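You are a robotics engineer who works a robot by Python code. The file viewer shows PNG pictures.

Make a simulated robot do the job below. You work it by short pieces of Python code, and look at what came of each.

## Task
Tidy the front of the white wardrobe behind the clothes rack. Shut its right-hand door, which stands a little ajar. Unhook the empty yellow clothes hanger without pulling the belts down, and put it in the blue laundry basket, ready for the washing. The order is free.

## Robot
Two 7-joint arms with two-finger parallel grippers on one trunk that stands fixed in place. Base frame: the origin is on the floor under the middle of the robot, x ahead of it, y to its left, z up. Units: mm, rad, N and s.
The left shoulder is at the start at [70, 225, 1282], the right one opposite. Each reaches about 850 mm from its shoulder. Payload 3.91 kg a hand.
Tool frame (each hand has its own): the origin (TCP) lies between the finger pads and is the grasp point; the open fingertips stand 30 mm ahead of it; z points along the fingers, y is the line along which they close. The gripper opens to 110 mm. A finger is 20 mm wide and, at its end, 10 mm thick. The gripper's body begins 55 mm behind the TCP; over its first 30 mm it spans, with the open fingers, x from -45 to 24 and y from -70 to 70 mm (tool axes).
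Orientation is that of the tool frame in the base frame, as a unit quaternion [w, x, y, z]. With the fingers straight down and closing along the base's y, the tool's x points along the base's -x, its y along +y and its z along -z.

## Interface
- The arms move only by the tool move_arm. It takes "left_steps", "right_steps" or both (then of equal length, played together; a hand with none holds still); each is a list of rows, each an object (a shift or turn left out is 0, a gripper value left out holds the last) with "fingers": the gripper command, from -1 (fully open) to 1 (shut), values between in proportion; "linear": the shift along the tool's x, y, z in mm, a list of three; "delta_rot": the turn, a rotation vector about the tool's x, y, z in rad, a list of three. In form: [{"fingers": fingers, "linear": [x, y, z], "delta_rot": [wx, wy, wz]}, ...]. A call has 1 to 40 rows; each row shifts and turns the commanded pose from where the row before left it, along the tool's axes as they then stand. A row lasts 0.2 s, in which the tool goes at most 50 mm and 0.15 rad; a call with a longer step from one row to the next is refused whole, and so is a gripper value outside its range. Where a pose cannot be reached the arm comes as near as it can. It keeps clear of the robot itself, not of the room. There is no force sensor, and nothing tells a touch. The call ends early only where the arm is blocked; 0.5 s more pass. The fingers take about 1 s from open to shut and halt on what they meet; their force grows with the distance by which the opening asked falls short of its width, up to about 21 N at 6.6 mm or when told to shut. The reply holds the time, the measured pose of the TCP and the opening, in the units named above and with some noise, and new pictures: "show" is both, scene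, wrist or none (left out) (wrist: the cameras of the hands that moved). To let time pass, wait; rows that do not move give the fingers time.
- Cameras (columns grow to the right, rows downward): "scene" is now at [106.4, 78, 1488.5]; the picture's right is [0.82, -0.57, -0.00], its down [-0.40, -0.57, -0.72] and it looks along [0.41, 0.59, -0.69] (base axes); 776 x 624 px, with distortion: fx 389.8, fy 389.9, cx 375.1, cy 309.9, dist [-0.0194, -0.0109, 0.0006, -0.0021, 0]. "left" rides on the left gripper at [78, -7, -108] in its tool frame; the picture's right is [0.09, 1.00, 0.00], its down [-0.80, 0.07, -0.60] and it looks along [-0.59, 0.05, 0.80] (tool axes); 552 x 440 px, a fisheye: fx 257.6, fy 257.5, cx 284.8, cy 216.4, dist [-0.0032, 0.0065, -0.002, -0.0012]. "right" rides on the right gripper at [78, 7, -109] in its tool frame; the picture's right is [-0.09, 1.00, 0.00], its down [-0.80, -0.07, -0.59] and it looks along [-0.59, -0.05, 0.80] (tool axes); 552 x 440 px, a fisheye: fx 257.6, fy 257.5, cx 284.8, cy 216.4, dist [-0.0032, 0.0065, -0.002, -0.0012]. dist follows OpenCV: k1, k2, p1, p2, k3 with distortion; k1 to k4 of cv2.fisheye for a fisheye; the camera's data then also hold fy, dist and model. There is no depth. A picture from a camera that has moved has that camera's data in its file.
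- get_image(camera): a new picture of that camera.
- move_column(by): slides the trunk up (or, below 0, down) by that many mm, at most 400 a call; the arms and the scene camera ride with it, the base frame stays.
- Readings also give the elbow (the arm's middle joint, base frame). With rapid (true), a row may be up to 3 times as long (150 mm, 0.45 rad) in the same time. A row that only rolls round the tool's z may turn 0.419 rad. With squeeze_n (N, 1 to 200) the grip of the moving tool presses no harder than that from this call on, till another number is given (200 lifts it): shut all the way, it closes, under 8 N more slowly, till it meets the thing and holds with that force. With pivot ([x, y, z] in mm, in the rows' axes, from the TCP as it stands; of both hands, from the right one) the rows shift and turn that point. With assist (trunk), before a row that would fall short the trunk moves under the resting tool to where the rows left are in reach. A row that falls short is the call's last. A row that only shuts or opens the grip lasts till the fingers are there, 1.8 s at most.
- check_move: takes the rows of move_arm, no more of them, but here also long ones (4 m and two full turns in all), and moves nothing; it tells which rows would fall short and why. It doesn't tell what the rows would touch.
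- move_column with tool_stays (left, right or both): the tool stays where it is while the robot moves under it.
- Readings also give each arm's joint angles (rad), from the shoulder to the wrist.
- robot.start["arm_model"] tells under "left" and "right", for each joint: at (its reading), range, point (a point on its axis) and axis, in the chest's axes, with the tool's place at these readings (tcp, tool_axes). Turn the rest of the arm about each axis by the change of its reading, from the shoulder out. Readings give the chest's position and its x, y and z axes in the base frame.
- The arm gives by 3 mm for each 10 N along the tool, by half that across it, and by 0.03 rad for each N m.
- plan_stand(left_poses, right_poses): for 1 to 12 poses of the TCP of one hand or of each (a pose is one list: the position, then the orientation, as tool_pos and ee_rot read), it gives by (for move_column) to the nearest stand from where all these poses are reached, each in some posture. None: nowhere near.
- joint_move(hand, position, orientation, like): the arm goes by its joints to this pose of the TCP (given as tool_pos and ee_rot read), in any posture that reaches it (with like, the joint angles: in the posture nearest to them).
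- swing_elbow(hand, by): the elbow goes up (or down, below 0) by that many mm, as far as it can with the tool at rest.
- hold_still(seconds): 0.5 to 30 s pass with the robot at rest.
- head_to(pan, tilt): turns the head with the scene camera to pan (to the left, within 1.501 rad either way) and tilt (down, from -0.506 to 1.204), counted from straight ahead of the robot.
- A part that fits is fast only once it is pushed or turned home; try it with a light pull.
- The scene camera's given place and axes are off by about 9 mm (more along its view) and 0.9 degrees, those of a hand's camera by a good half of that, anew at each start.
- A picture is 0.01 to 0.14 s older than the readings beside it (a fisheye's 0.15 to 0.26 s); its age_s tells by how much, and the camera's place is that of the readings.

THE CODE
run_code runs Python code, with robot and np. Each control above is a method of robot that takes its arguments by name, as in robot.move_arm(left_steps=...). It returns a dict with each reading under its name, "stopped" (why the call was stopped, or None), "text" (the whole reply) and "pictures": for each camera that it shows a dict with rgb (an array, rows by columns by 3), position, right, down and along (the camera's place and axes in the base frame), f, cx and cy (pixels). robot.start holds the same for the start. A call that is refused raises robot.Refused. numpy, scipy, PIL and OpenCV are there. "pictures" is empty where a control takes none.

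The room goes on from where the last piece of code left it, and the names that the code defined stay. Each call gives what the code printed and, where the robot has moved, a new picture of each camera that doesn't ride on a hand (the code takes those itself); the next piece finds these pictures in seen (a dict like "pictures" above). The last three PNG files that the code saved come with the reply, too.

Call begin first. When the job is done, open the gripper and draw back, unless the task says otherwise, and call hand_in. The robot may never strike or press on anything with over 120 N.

Request:
begin()

```text
The code runs in /workdir/runs/start0.
clock: 0.0
left_tool_pos: [320.0, 480.5, 1267.0]
left_ee_rot: [-0.001, 0.001, 1.0, -0.001]
left_gripper_width: 110.1
left_joint angles: [0.281, 2.477, -0.206, 1.855, -1.463, 0.876, 1.674]
left_elbow: [24.5, 412.4, 1510.9]
right_tool_pos: [376.6, 5.6, 1289.6]
right_ee_rot: [-0.001, 0.0, 1.0, -0.001]
right_gripper_width: 110.0
right_joint angles: [2.552, 0.201, -1.787, 1.702, -1.461, 0.948, 3.016]
right_elbow: [239.6, -268.4, 1525.5]
trunk travel left (down, up): [-777.0, 163.0]
chest position: [3.6, 2.5, 1281.9]
chest axes: [[1.0, 0.0, -0.0027], [0.0, 1.0, -0.0018], [0.0027, 0.0018, 1.0]]
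head pan, tilt: [0.962, 0.759]
at 0 s; pictures: scene
```

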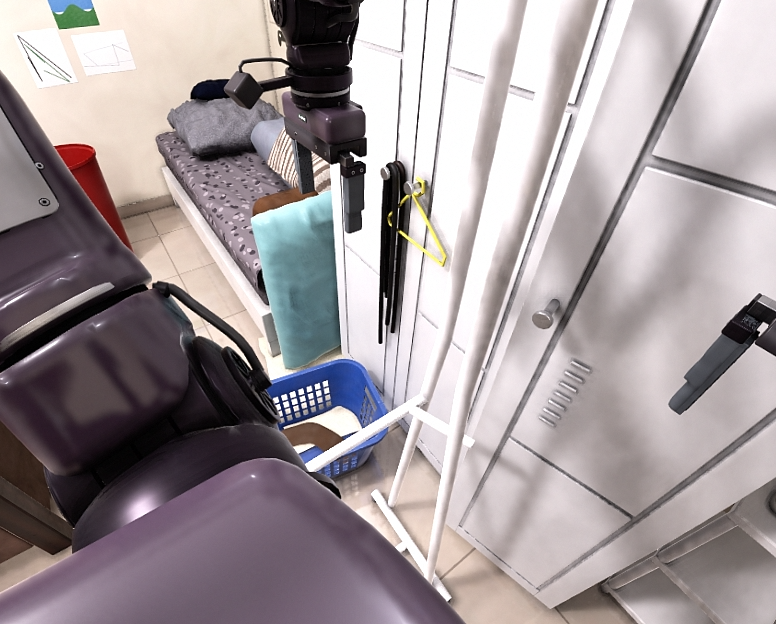

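```python
from PIL import Image
import cv2, json
print(robot.start.keys())
for k,v in robot.start.items():
    if k not in ('pictures','text'): print(k,v)
def save(p,name,scale=1):
    im=Image.fromarray(p['rgb'])
    if scale!=1: im=im.resize((int(im.width*scale),int(im.height*scale)),Image.LANCZOS)
    im.save(name)
P0={}
for c in ['scene','left','right']:
    r=robot.get_image(camera=c)
    p=r['pictures'][c]; P0[c]=p
    print(c,{k:v for k,v in p.items() if k!='rgb'})
    save(p,f'{c}0.png',2 if c=='scene' else 1.6)
```

```text
dict_keys(['stopped', 'text', 'clock', 'left_tool_pos', 'left_ee_rot', 'left_gripper_width', 'left_joint angles', 'left_elbow', 'right_tool_pos', 'right_ee_rot', 'right_gripper_width', 'right_joint angles', 'right_elbow', 'trunk travel left (down, up)', 'chest position', 'chest axes', 'head pan, tilt', 'pictures', 'arm_model'])
stopped None
clock 0.0
left_tool_pos [320.0, 480.5, 1267.0]
left_ee_rot [-0.001, 0.001, 1.0, -0.001]
left_gripper_width 110.1
left_joint angles [0.281, 2.477, -0.206, 1.855, -1.463, 0.876, 1.674]
left_elbow [24.5, 412.4, 1510.9]
right_tool_pos [376.6, 5.6, 1289.6]
right_ee_rot [-0.001, 0.0, 1.0, -0.001]
right_gripper_width 110.0
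right_joint angles [2.552, 0.201, -1.787, 1.702, -1.461, 0.948, 3.016]
right_elbow [239.6, -268.4, 1525.5]
trunk travel left (down, up) [-777.0, 163.0]
chest position [3.6, 2.5, 1281.9]
chest axes [[1.0, 0.0, -0.0027], [0.0, 1.0, -0.0018], [0.0027, 0.0018, 1.0]]
head pan, tilt [0.962, 0.759]
arm_model {'left': {'at': [0.28152, 2.47732, -0.20508, 1.85563, -1.46293, 0.87563, 1.67342], 'range': [[-1.15192, 2.96706], [-0.40143, 2.56563], [-2.56563, 2.56563], [0.03491, 2.51327], [-1.46608, 1.46608], [-2.00713, 2.00713], [-3.00197, 3.00197]], 'point': [[66.6, 152.7, 0.6], [66.6, 222.7, 0.8], [46.7, 278.0, 68.9], [19.9, 410.4, 230.9], [305.5, 417.7, 227.9], [311.5, 475.1, 180.0], [311.8, 475.2, 125.0]], 'axis': [[0.0, -1.0, -0.0018], [0.9599, -0.0005, 0.2803], [0.2207, -0.6151, -0.7569], [-0.0264, 0.772, -0.6351], [-0.0621, -0.6354, -0.7697], [-0.9948, 0.1022, -0.0041], [-0.0044, -0.0024, 1.0]], 'slides': [False, False, False, False, False, False, False], 'tcp': [312.4, 475.6, -10.0], 'tool_axes': [[-1.0, -0.0002, -0.0044], [-0.0002, 1.0, 0.0024], [0.0044, 0.0024, -1.0]]}, 'right': {'at': [2.55237, 0.20124, -1.78687, 1.70082, -1.46067, 0.94806, 3.01558], 'range': [[-1.15192, 2.96706], [-0.40143, 2.56563], [-2.56563, 2.56563], [0.03491, 2.51327], [-1.46608, 1.46608], [-2.00713, 2.00713], [-3.00197, 3.00197]], 'point': [[66.6, -157.3, 0.1], [66.6, -227.3, 0.0], [115.4, -245.4, 73.4], [235.0, -268.6, 245.6], [307.5, 7.8, 244.6], [368.1, 0.2, 201.1], [368.4, 0.4, 146.1]], 'axis': [[0.0, -1.0, -0.0018], [0.8328, 0.001, -0.5535], [0.5424, -0.2013, 0.8157], [-0.7897, 0.2091, 0.5767], [0.575, -0.0755, 0.8147], [0.1258, 0.9921, 0.0032], [0.0045, 0.0026, -1.0]], 'slides': [False, False, False, False, False, False, False], 'tcp': [369.0, 0.7, 11.1], 'tool_axes': [[-1.0, 0.0001, -0.0045],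 [0.0, 1.0, 0.0026], [0.0045, 0.0026, -1.0]]}}
scene {'position': array([ 106.4,   78. , 1488.5]), 'right': array([ 0.8205, -0.5716, -0.0012]), 'down': array([-0.3954, -0.5661, -0.7233]), 'along': array([ 0.4128,  0.594 , -0.6905]), 'f': 389.8, 'cx': 375.1, 'cy': 309.9, 'fy': 389.9, 'dist': array([-0.0194, -0.0109,  0.0006, -0.0021,  0.    ]), 'model': 'radial', 'age_s': 0.092}
left {'position': array([ 242.1,  473.7, 1376.6]), 'right': array([-8.790e-02,  9.961e-01, -8.000e-04]), 'down': array([0.8021, 0.0712, 0.5929]), 'along': array([ 0.5907,  0.0515, -0.8053]), 'f': 257.6, 'cx': 284.8, 'cy': 216.4, 'fy': 257.5, 'dist': array([-0.0032,  0.0065, -0.002 , -0.0012]), 'model': 'fisheye', 'age_s': 0.165}
right {'position': array([ 297.5,   12.9, 1401.2]), 'right': array([ 0.0888,  0.996 , -0.0025]), 'down': array([ 0.8009, -0.0699,  0.5948]), 'along': array([ 0.5922, -0.0548, -0.804 ]), 'f': 257.6, 'cx': 284.8, 'cy': 216.4, 'fy': 257.5, 'dist': array([-0.0032,  0.0065, -0.002 , -0.0012]), 'model': 'fisheye', 'age_s': 0.177}
at 0 s; pictures: scene0.png, left0.png, right0.png
```

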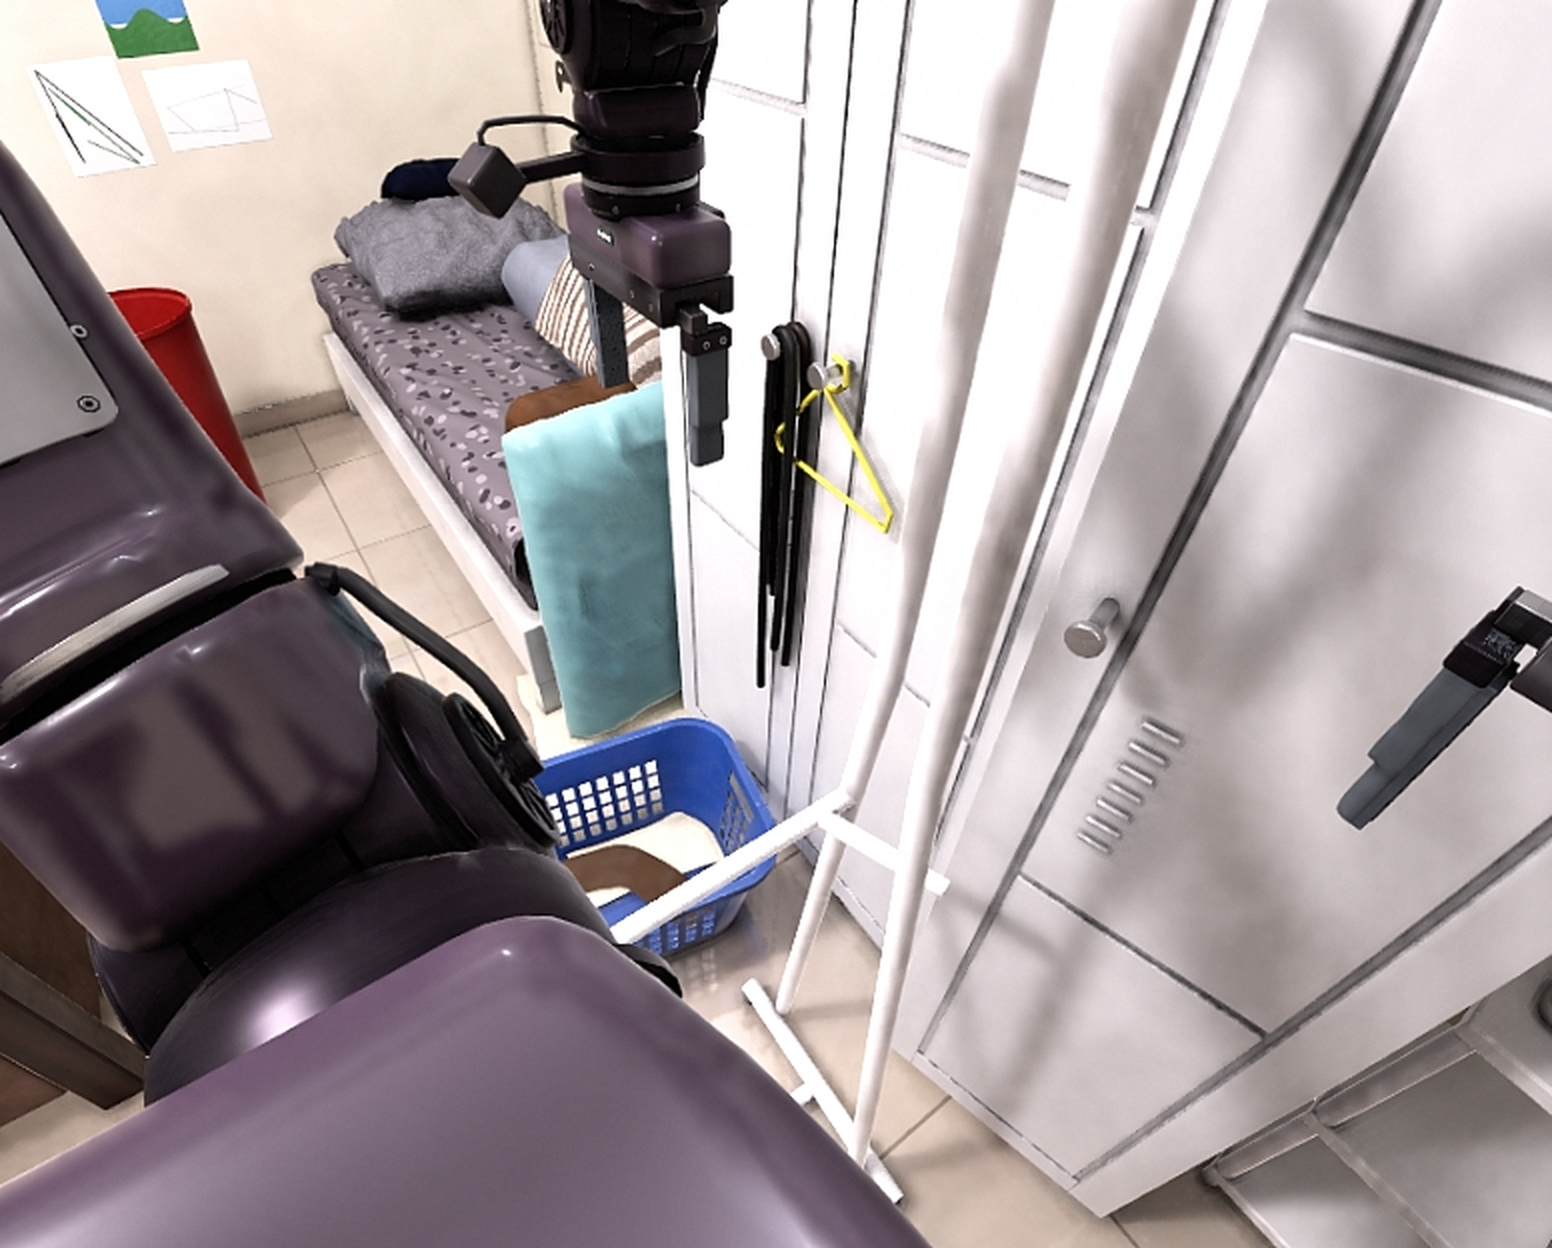

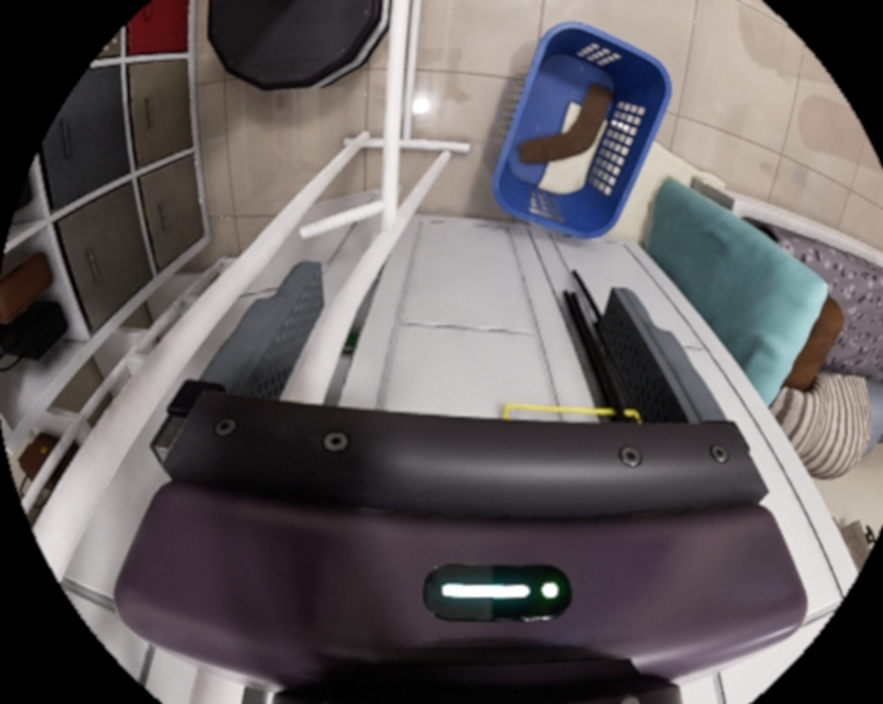

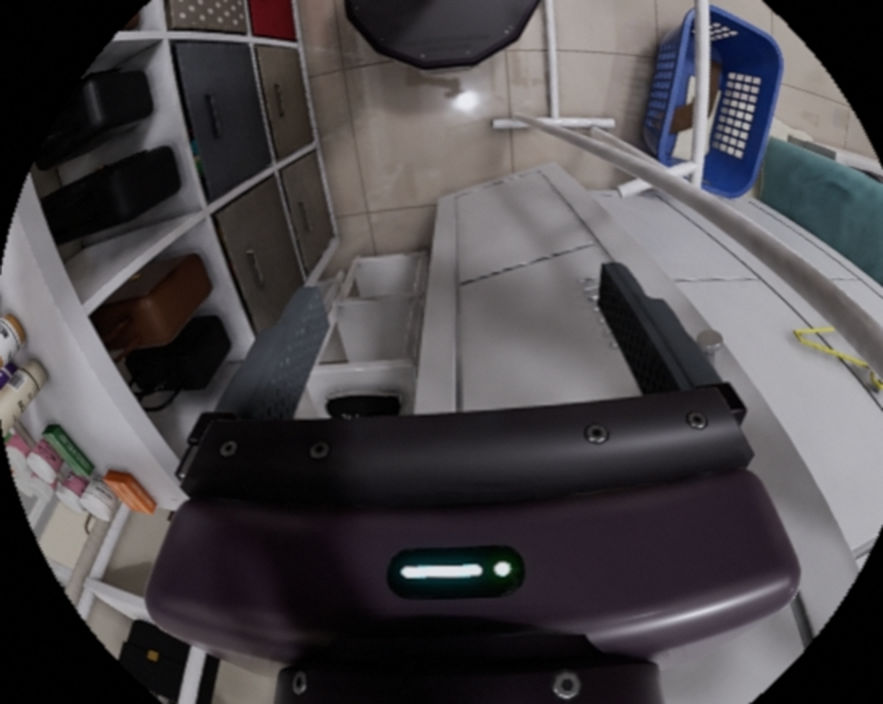

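```python
from scipy.spatial.transform import Rotation as Rot
np.set_printoptions(precision=3,suppress=True,linewidth=150)
def Kof(p): return np.array([[p['f'],0,p['cx']],[0,p['fy'],p['cy']],[0,0,1.]])
def Rof(p):
    M=np.array([p['right'],p['down'],p['along']]).T
    u,s,vt=np.linalg.svd(M); return u@vt
def ray(p,u,v):
    pt=np.array([[[u,v]]],float)
    if p['model']=='fisheye':
        xd=np.array([(u-p['cx'])/p['f'],(v-p['cy'])/p['fy']]); td=np.linalg.norm(xd); k=p['dist']; t=td
        for _ in range(20): t=td/(1+k[0]*t**2+k[1]*t**4+k[2]*t**6+k[3]*t**8)
        d=np.array([*(xd/max(td,1e-9)*np.sin(t)),np.cos(t)])
    else:
        n=cv2.undistortPointsIter(pt,Kof(p),np.array(p['dist']),None,None,(3,50,1e-9))[0,0]; d=np.array([n[0],n[1],1.])
    d=Rof(p)@d; return np.array(p['position'],float),d/np.linalg.norm(d)
def proj(p,X):
    X=np.atleast_2d(np.array(X,float)); c=(X-p['position'])@Rof(p)
    if p['model']=='fisheye':
        r=np.hypot(c[:,0],c[:,1]); t=np.arctan2(r,c[:,2]); k=p['dist']
        td=t*(1+k[0]*t**2+k[1]*t**4+k[2]*t**6+k[3]*t**8)
        return np.c_[p['cx']+p['f']*td*c[:,0]/r,p['cy']+p['fy']*td*c[:,1]/r]
    o,_=cv2.projectPoints(c,np.zeros(3),np.zeros(3),Kof(p),np.array(p['dist'])); return o[:,0]
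def onplane(p,u,v,ax,val):
    o,d=ray(p,u,v); return o+d*(val-o[ax])/d[ax]
def tri(*obs):
    A=np.zeros((3,3));b=np.zeros(3);rs=[ray(*o) for o in obs]
    for o,d in rs:
        M=np.eye(3)-np.outer(d,d);A+=M;b+=M@o
    X=np.linalg.solve(A,b)
    return X,[round(float(np.linalg.norm(np.cross(X-o,d))),1) for o,d in rs]
def crop(p,box,name,s=4,grid=True):
    from PIL import ImageDraw
    im=Image.fromarray(p['rgb']).crop(box); im=im.resize((im.width*s,im.height*s),Image.BICUBIC)
    if grid:
        d=ImageDraw.Draw(im); st=10 if s>=6 else 20
        for x in range((box[0]//st+1)*st,box[2],st):
            X=(x-box[0]+.5)*s; d.line([X,0,X,10],fill='red'); d.text((X+2,10),str(x),fill='red')
        for y in range((box[1]//st+1)*st,box[3],st):
            Y=(y-box[1]+.5)*s; d.line([0,Y,10,Y],fill='red'); d.text((12,Y-5),str(y),fill='red')
    im.save(name)
S={}
for nm,(pa,ti) in {'a':(0.0,0.6),'b':(0.5,0.0),'c':(1.5,0.1)}.items():
    r=robot.head_to(pan=pa,tilt=ti); S[nm]=r['pictures']['scene']; save(S[nm],f's_{nm}.png',1.5)
    print(nm,S[nm]['position'])
s=P0['scene']
for nm,uv in {'door bottom free':(450,528),'door hinge bottom':(551,608),'foot1':(375,493),'foot2':(449,599),'ward bottom':(440,474),'ward left':(345,357)}.items():
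    print(nm,onplane(s,*uv,2,0),onplane(s,*uv,2,60))
```

```text
a [ 153.1    3.  1503.8]
b [ 144.6   51.9 1565.9]
c [  61.7  107.3 1555.9]
door bottom free [579.836 299.599   0.   ] [560.752 290.667  60.   ]
door hinge bottom [679.384 -58.01    0.   ] [656.288 -52.528  60.   ]
foot1 [433.27 549.78   0.  ] [420.095 530.763  60.   ]
foot2 [436.778 146.641   0.   ] [423.461 143.874  60.   ]
ward bottom [678.882 464.6     0.   ] [655.806 449.017  60.   ]
ward left [ 683.802 1168.318    0.   ] [ 660.528 1124.369   60.   ]
at 5 s; pictures: scene, s_a.png, s_b.png, s_c.png
```

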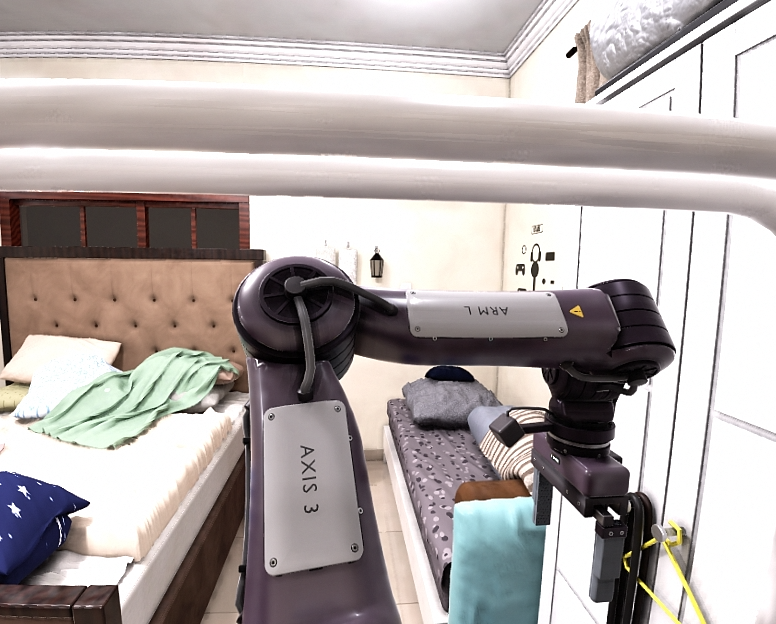

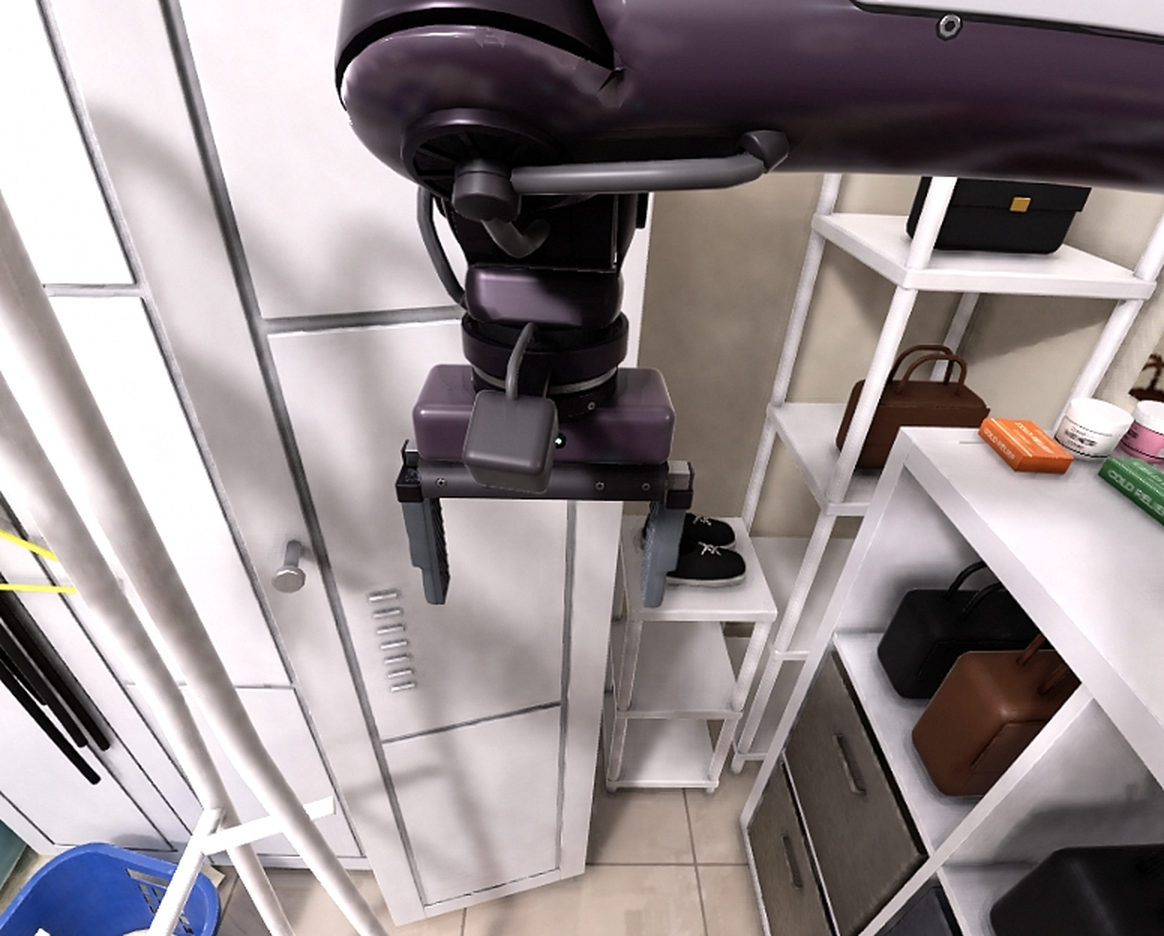

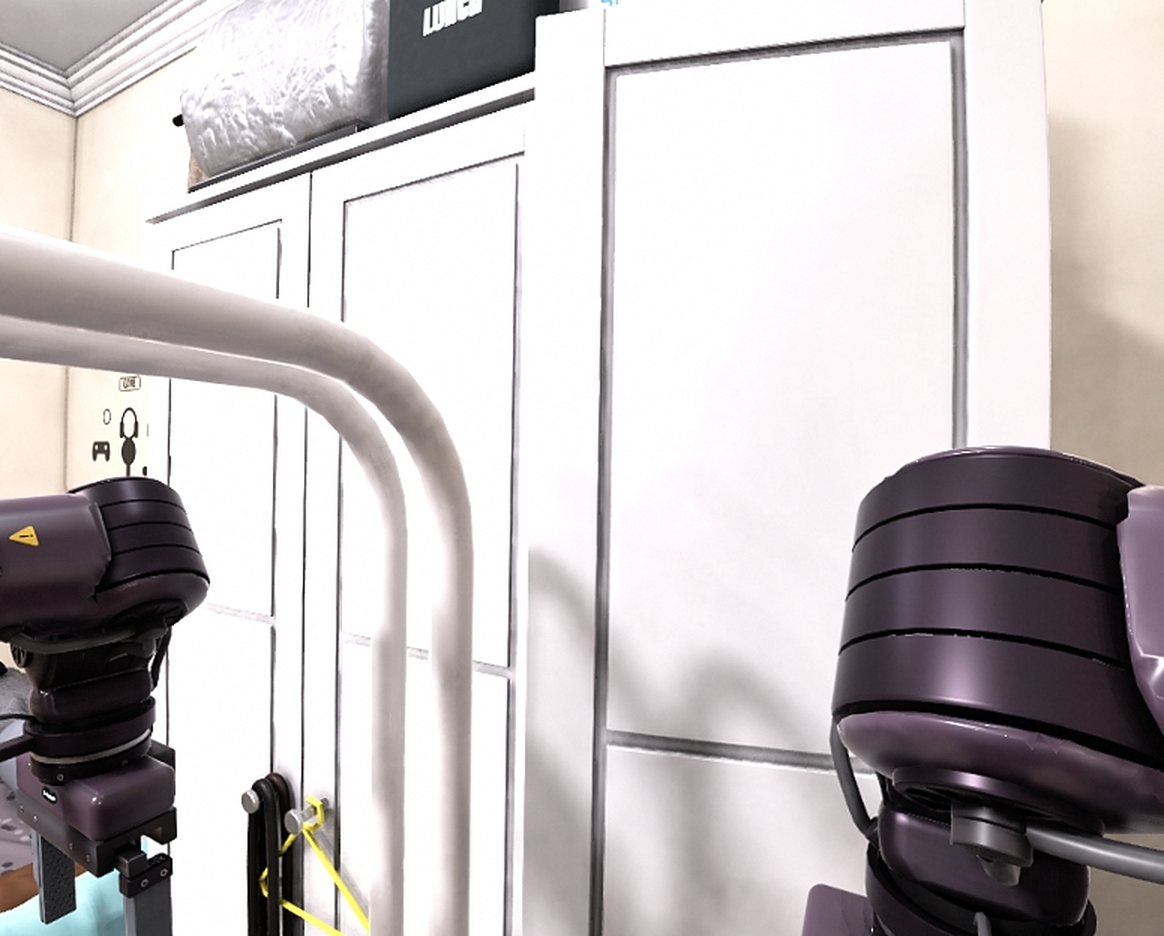

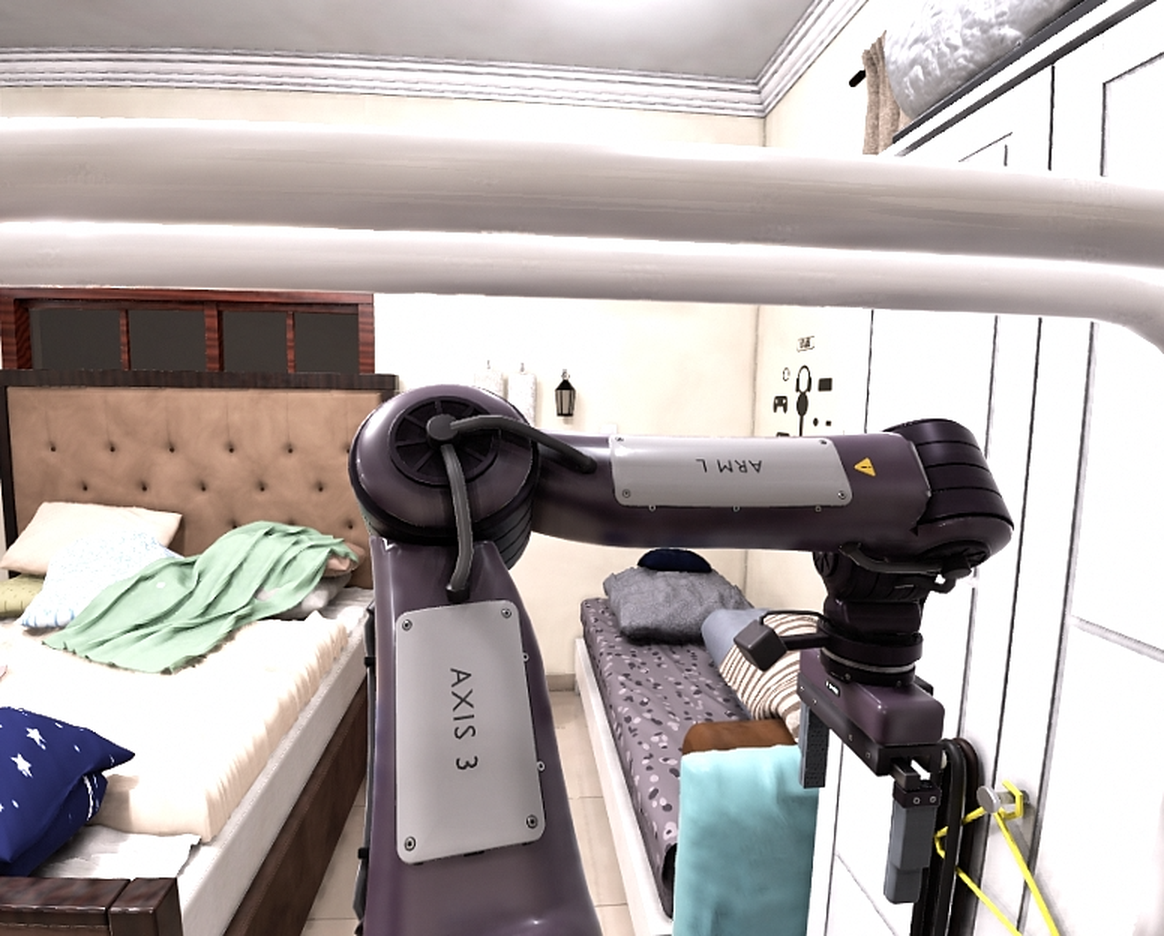

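```python
crop(P0['scene'],(365,145,465,285),'c1.png',8)
crop(S['b'],(150,500,260,624),'c2.png',8)
crop(S['c'],(610,480,720,624),'c3.png',8)
```

```text
at 5 s; pictures: c1.png, c2.png, c3.png
```

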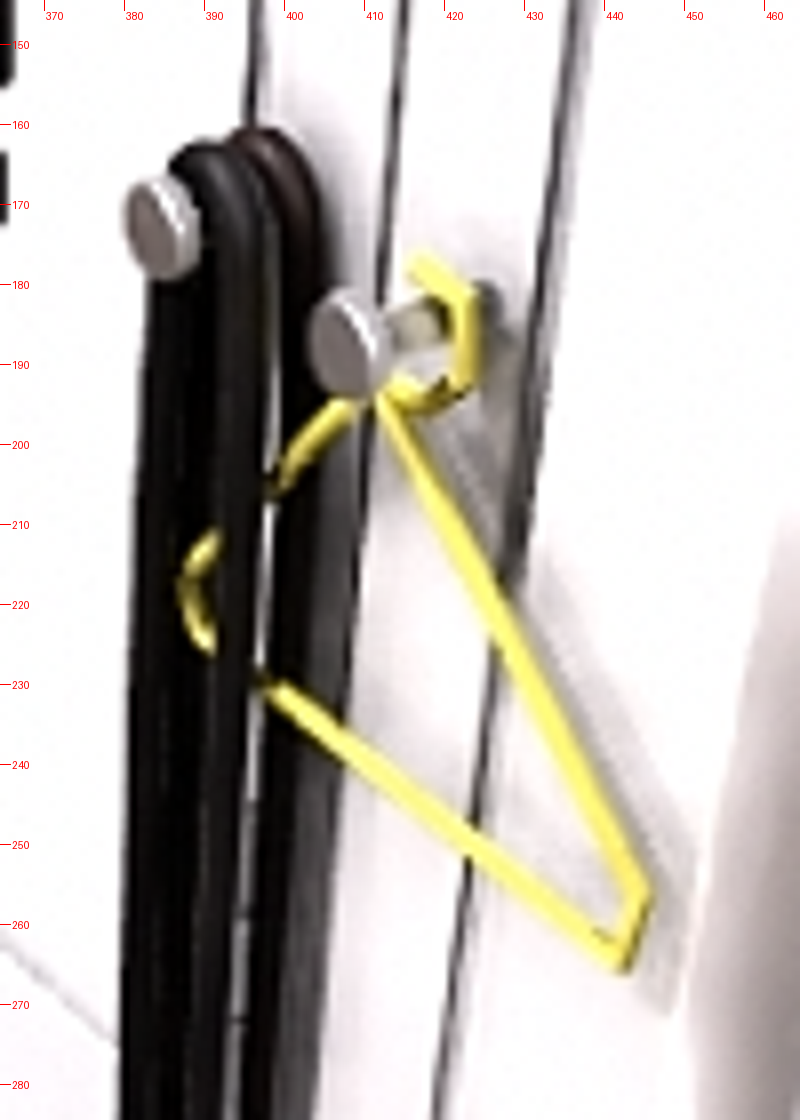

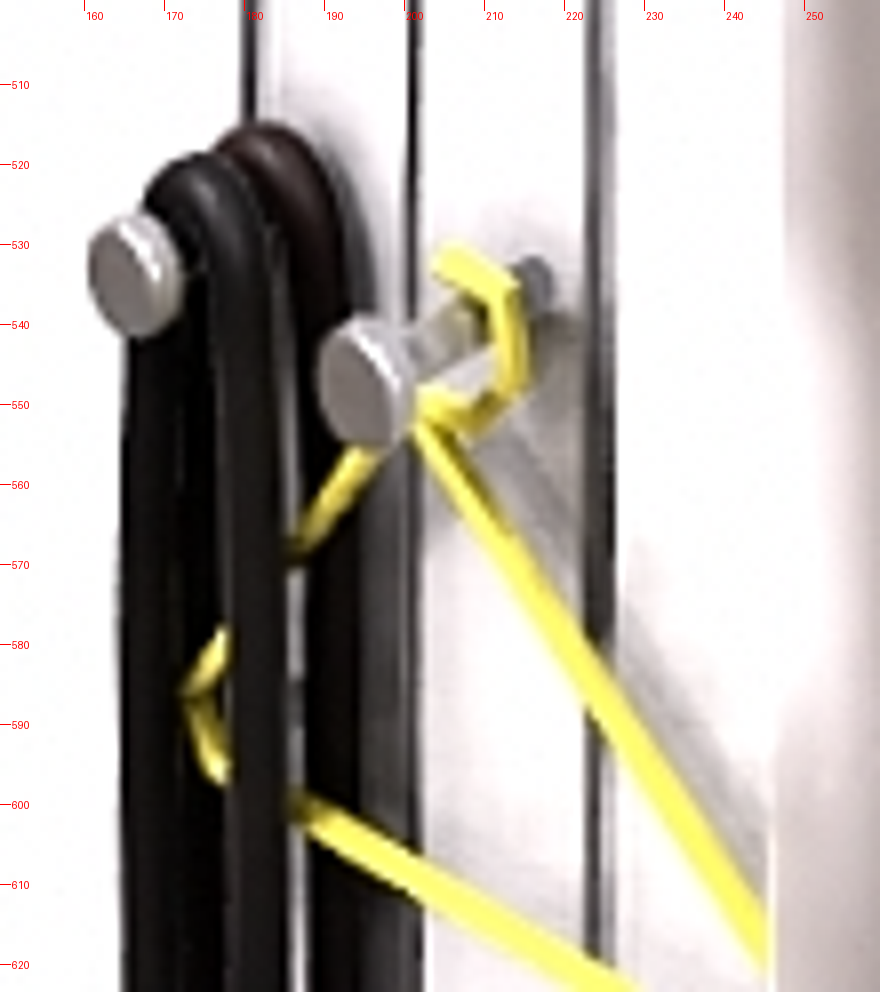

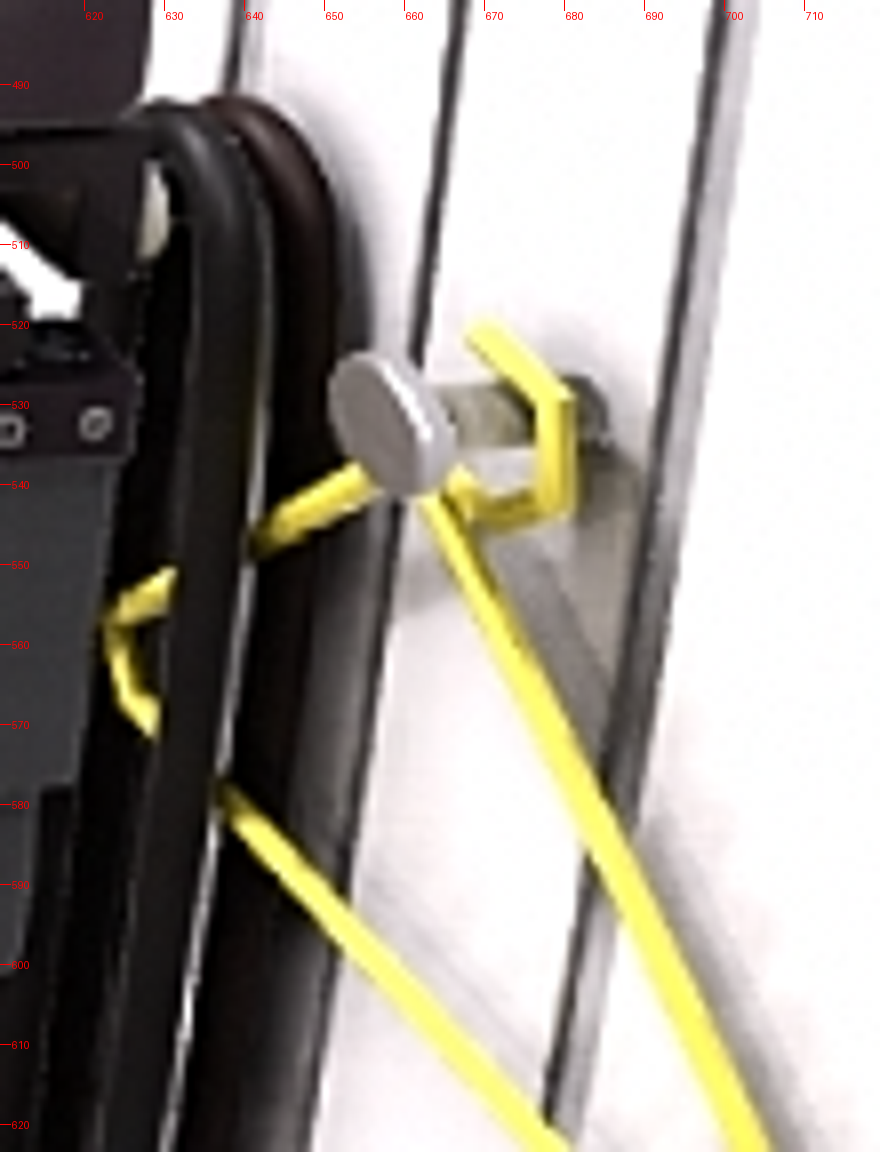

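```python
s=P0['scene'];L0=P0['left'];R0=P0['right']
print('knob mid',tri((s,407,187.7),(S['b'],193.7,547.5),(S['c'],656.5,532.5)))
print('knob left',tri((s,384,173.5),(S['b'],165.3,534.3)))
print('hanger right bottom',tri((s,442.5,264.5),(L0,505/1.6,407/1.6),(R0,797/1.6,331/1.6)))
print('hanger left bottom',tri((s,389.5,224),(L0,636/1.6,414/1.6)))
print('door knob',tri((s,542.5,320),(S['a'],289/1.5,580/1.5),(R0,711/1.6,341/1.6)))
print('rack T',tri((s,421,400),(L0,390/1.6,228/1.6),(R0,699/1.6,183/1.6)))
print('rack cross end',tri((s,472,442),(L0,304/1.6,233/1.6),(R0,621/1.6,190/1.6)))
print('rack foot1',tri((s,375,493),(L0,469/1.6,148/1.6),(R0,614/1.6,123/1.6)))
print('rack foot2',tri((s,449,599),(L0,345/1.6,143/1.6),(R0,494/1.6,124/1.6)))
print('door free bottom',tri((S['a'],397/1.5,926/1.5),(R0,553/1.6,162/1.6)))
print('door hinge bottom',tri((s,551,608),(S['a'],584/1.5,873/1.5),(R0,438/1.6,198/1.6)))
for nm,uv in {'a':(575,22),'b':(670,70),'c':(600,238),'d':(495,195),'e':(545,40)}.items():
    print('basket',nm,[onplane(L0,uv[0]/1.6,uv[1]/1.6,2,z) for z in (200,300)])
crop(L0,(280,0,440,170),'c1.png',6)
crop(s,(255,345,400,490),'c2.png',6)
crop(R0,(380,0,510,140),'c3.png',6)
```

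```text
knob mid (array([ 664.544,  757.588, 1058.232]), [6.8, 11.7, 10.9])
knob left (array([ 683.411,  876.15 , 1049.541]), [8.2, 8.2])
hanger right bottom (array([655.517, 583.729, 942.879]), [6.3, 7.2, 2.2])
hanger left bottom (array([661.994, 802.288, 941.91 ]), [6.7, 6.7])
door knob (array([ 554.248,  272.539, 1079.127]), [7.6, 9.2, 1.9])
rack T (array([449.316, 395.725, 798.454]), [6.1, 8.0, 2.1])
rack cross end (array([466.426, 260.739, 797.012]), [8.6, 5.0, 6.8])
rack foot1 (array([439.578, 537.304,   9.758]), [12.6, 9.5, 6.2])
rack foot2 (array([441.35 , 131.823,  17.033]), [16.3, 9.4, 11.2])
door free bottom (array([524.516, 272.643, 274.827]), [15.9, 15.9])
door hinge bottom (array([660.711, -58.418,  92.188]), [17.7, 19.3, 21.9])
basket a [array([ 10.423, 770.776, 200.   ]), array([ 30.113, 745.527, 300.   ])]
basket b [array([  75.153, 1072.258,  200.   ]), array([  89.342, 1021.386,  300.   ])]
basket c [array([644.331, 963.338, 200.   ]), array([610.145, 921.724, 300.   ])]
basket d [array([551.929, 614.668, 200.   ]), array([525.597, 602.687, 300.   ])]
basket e [array([ 80.889, 695.959, 200.   ]), array([ 94.591, 677.069, 300.   ])]
at 5 s; pictures: c1.png, c2.png, c3.png
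```

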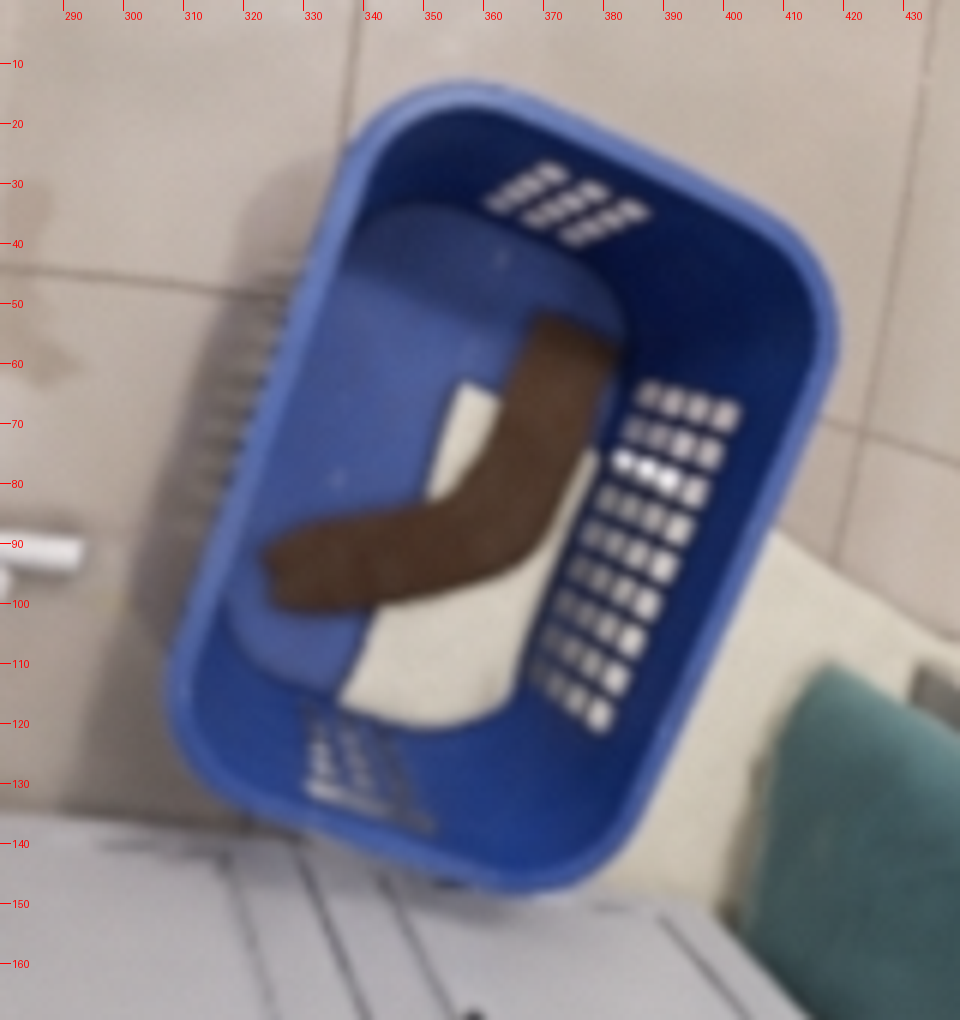

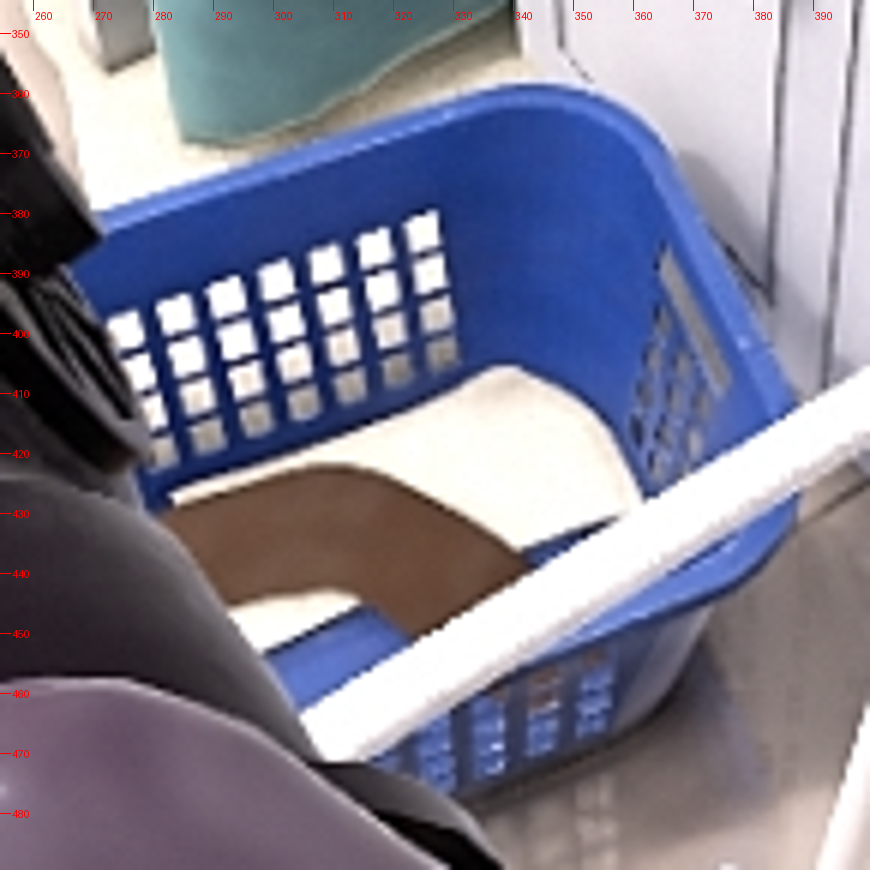

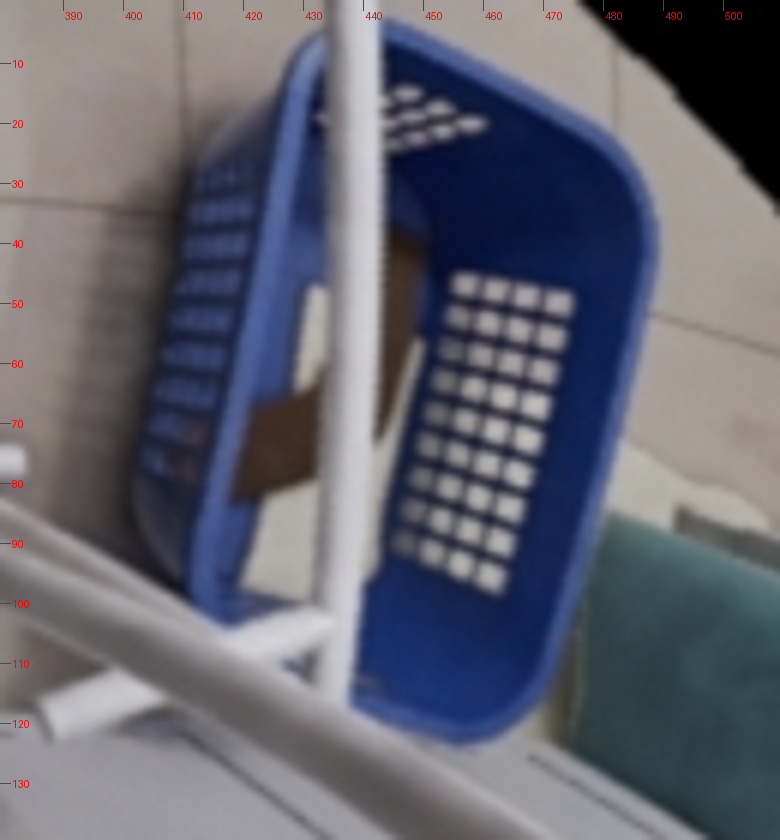

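```python
for nm,(pa,ti) in {'d':(-0.9,0.8),'e':(-1.5,0.6),'f':(0.0,1.2)}.items():
    r=robot.head_to(pan=pa,tilt=ti); S[nm]=r['pictures']['scene']; save(S[nm],f's_{nm}.png',1.5)
    print(nm,S[nm]['position'])
AM=robot.start['arm_model']
def fk(side,q,chest=None,axes=None):
    m=AM[side]; R=np.eye(3); t=np.zeros(3); pts=[];axs=[]
    for i in range(7):
        p=np.array(m['point'][i]);a=np.array(m['axis'][i]);a=a/np.linalg.norm(a)
        pts.append(R@p+t);axs.append(R@a)
        Ri=Rot.from_rotvec(a*(q[i]-m['at'][i])).as_matrix()
        t=R@(p-Ri@p)+t; R=R@Ri
    tcp=R@np.array(m['tcp'])+t; Rt=R@np.array(m['tool_axes']).T
    pts=np.array(pts+[tcp]);axs=np.array(axs)
    if chest is not None:
        C=np.array(axes).T if axes is not None else np.eye(3)
        pts=pts@C.T+chest; axs=axs@C.T; Rt=C@Rt
    return pts,axs,Rt
st=r
for sd in ('left','right'):
    pts,axs,Rt=fk(sd,st[sd+'_joint angles'],np.array(st['chest position']),st['chest axes']); print(pts,st[sd+'_tool_pos'],st[sd+'_elbow'])
    print(fk(sd,np.zeros(7))[0]); print(fk(sd,np.zeros(7))[1]);print(fk(sd,np.zeros(7))[2])
```

```text
d [ 109.6  -67.7 1485.2]
e [  61.2  -96.1 1504.2]
f [ 114.5    2.6 1454.5]
[[  70.302  155.201 1282.045]
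 [  70.302  225.201 1282.119]
 [  50.611  280.576 1350.22 ]
 [  24.307  413.171 1512.143]
 [ 309.887  420.834 1508.19 ]
 [ 315.575  478.186 1460.194]
 [ 315.654  478.197 1405.193]
 [ 315.711  478.377 1270.19 ]] [319.9, 480.5, 1267.1] [24.5, 412.4, 1510.9]
[[  66.6    152.7      0.6  ]
 [  66.621  222.7      0.797]
 [  66.812  222.904  -89.156]
 [  87.402  223.244 -299.08 ]
 [  68.06   223.755 -584.133]
 [  68.275  223.803 -659.134]
 [  68.435  223.97  -714.134]
 [  68.769  224.305 -849.136]]
[[ 0.    -1.    -0.002]
 [ 1.    -0.     0.003]
 [-0.003 -0.002  1.   ]
 [-0.    -1.    -0.002]
 [ 1.    -0.     0.003]
 [-0.    -1.    -0.002]
 [-0.002 -0.002  1.   ]]
[[-1.     0.     0.002]
 [ 0.     1.     0.002]
 [-0.002  0.002 -1.   ]]
[[  70.3   -154.8   1282.103]
 [  70.3   -224.8   1282.129]
 [ 119.274 -242.57  1355.494]
 [ 239.261 -264.991 1527.529]
 [ 311.576   11.453 1525.537]
 [ 372.076    3.585 1481.944]
 [ 372.209    3.548 1426.943]
 [ 372.4      3.265 1291.941]] [376.3, 5.7, 1289.8] [241.5, -264.2, 1523.8]
[[  66.6   -157.3      0.1  ]
 [  66.614 -227.3     -0.048]
 [  66.856 -227.12   -90.028]
 [  87.331 -226.738 -299.971]
 [  68.078 -226.177 -585.073]
 [  68.297 -225.985 -660.055]
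 [  68.396 -225.946 -715.056]
 [  68.741 -225.746 -850.057]]
[[ 0.    -1.    -0.002]
 [-1.     0.    -0.003]
 [ 0.003  0.002 -1.   ]
 [ 0.    -1.    -0.002]
 [-1.    -0.    -0.003]
 [ 0.    -1.    -0.002]
 [ 0.003  0.002 -1.   ]]
[[-1.    -0.     0.003]
 [-0.     1.     0.002]
 [-0.003  0.002 -1.   ]]
at 11 s; pictures: scene, s_d.png, s_e.png, s_f.png
```

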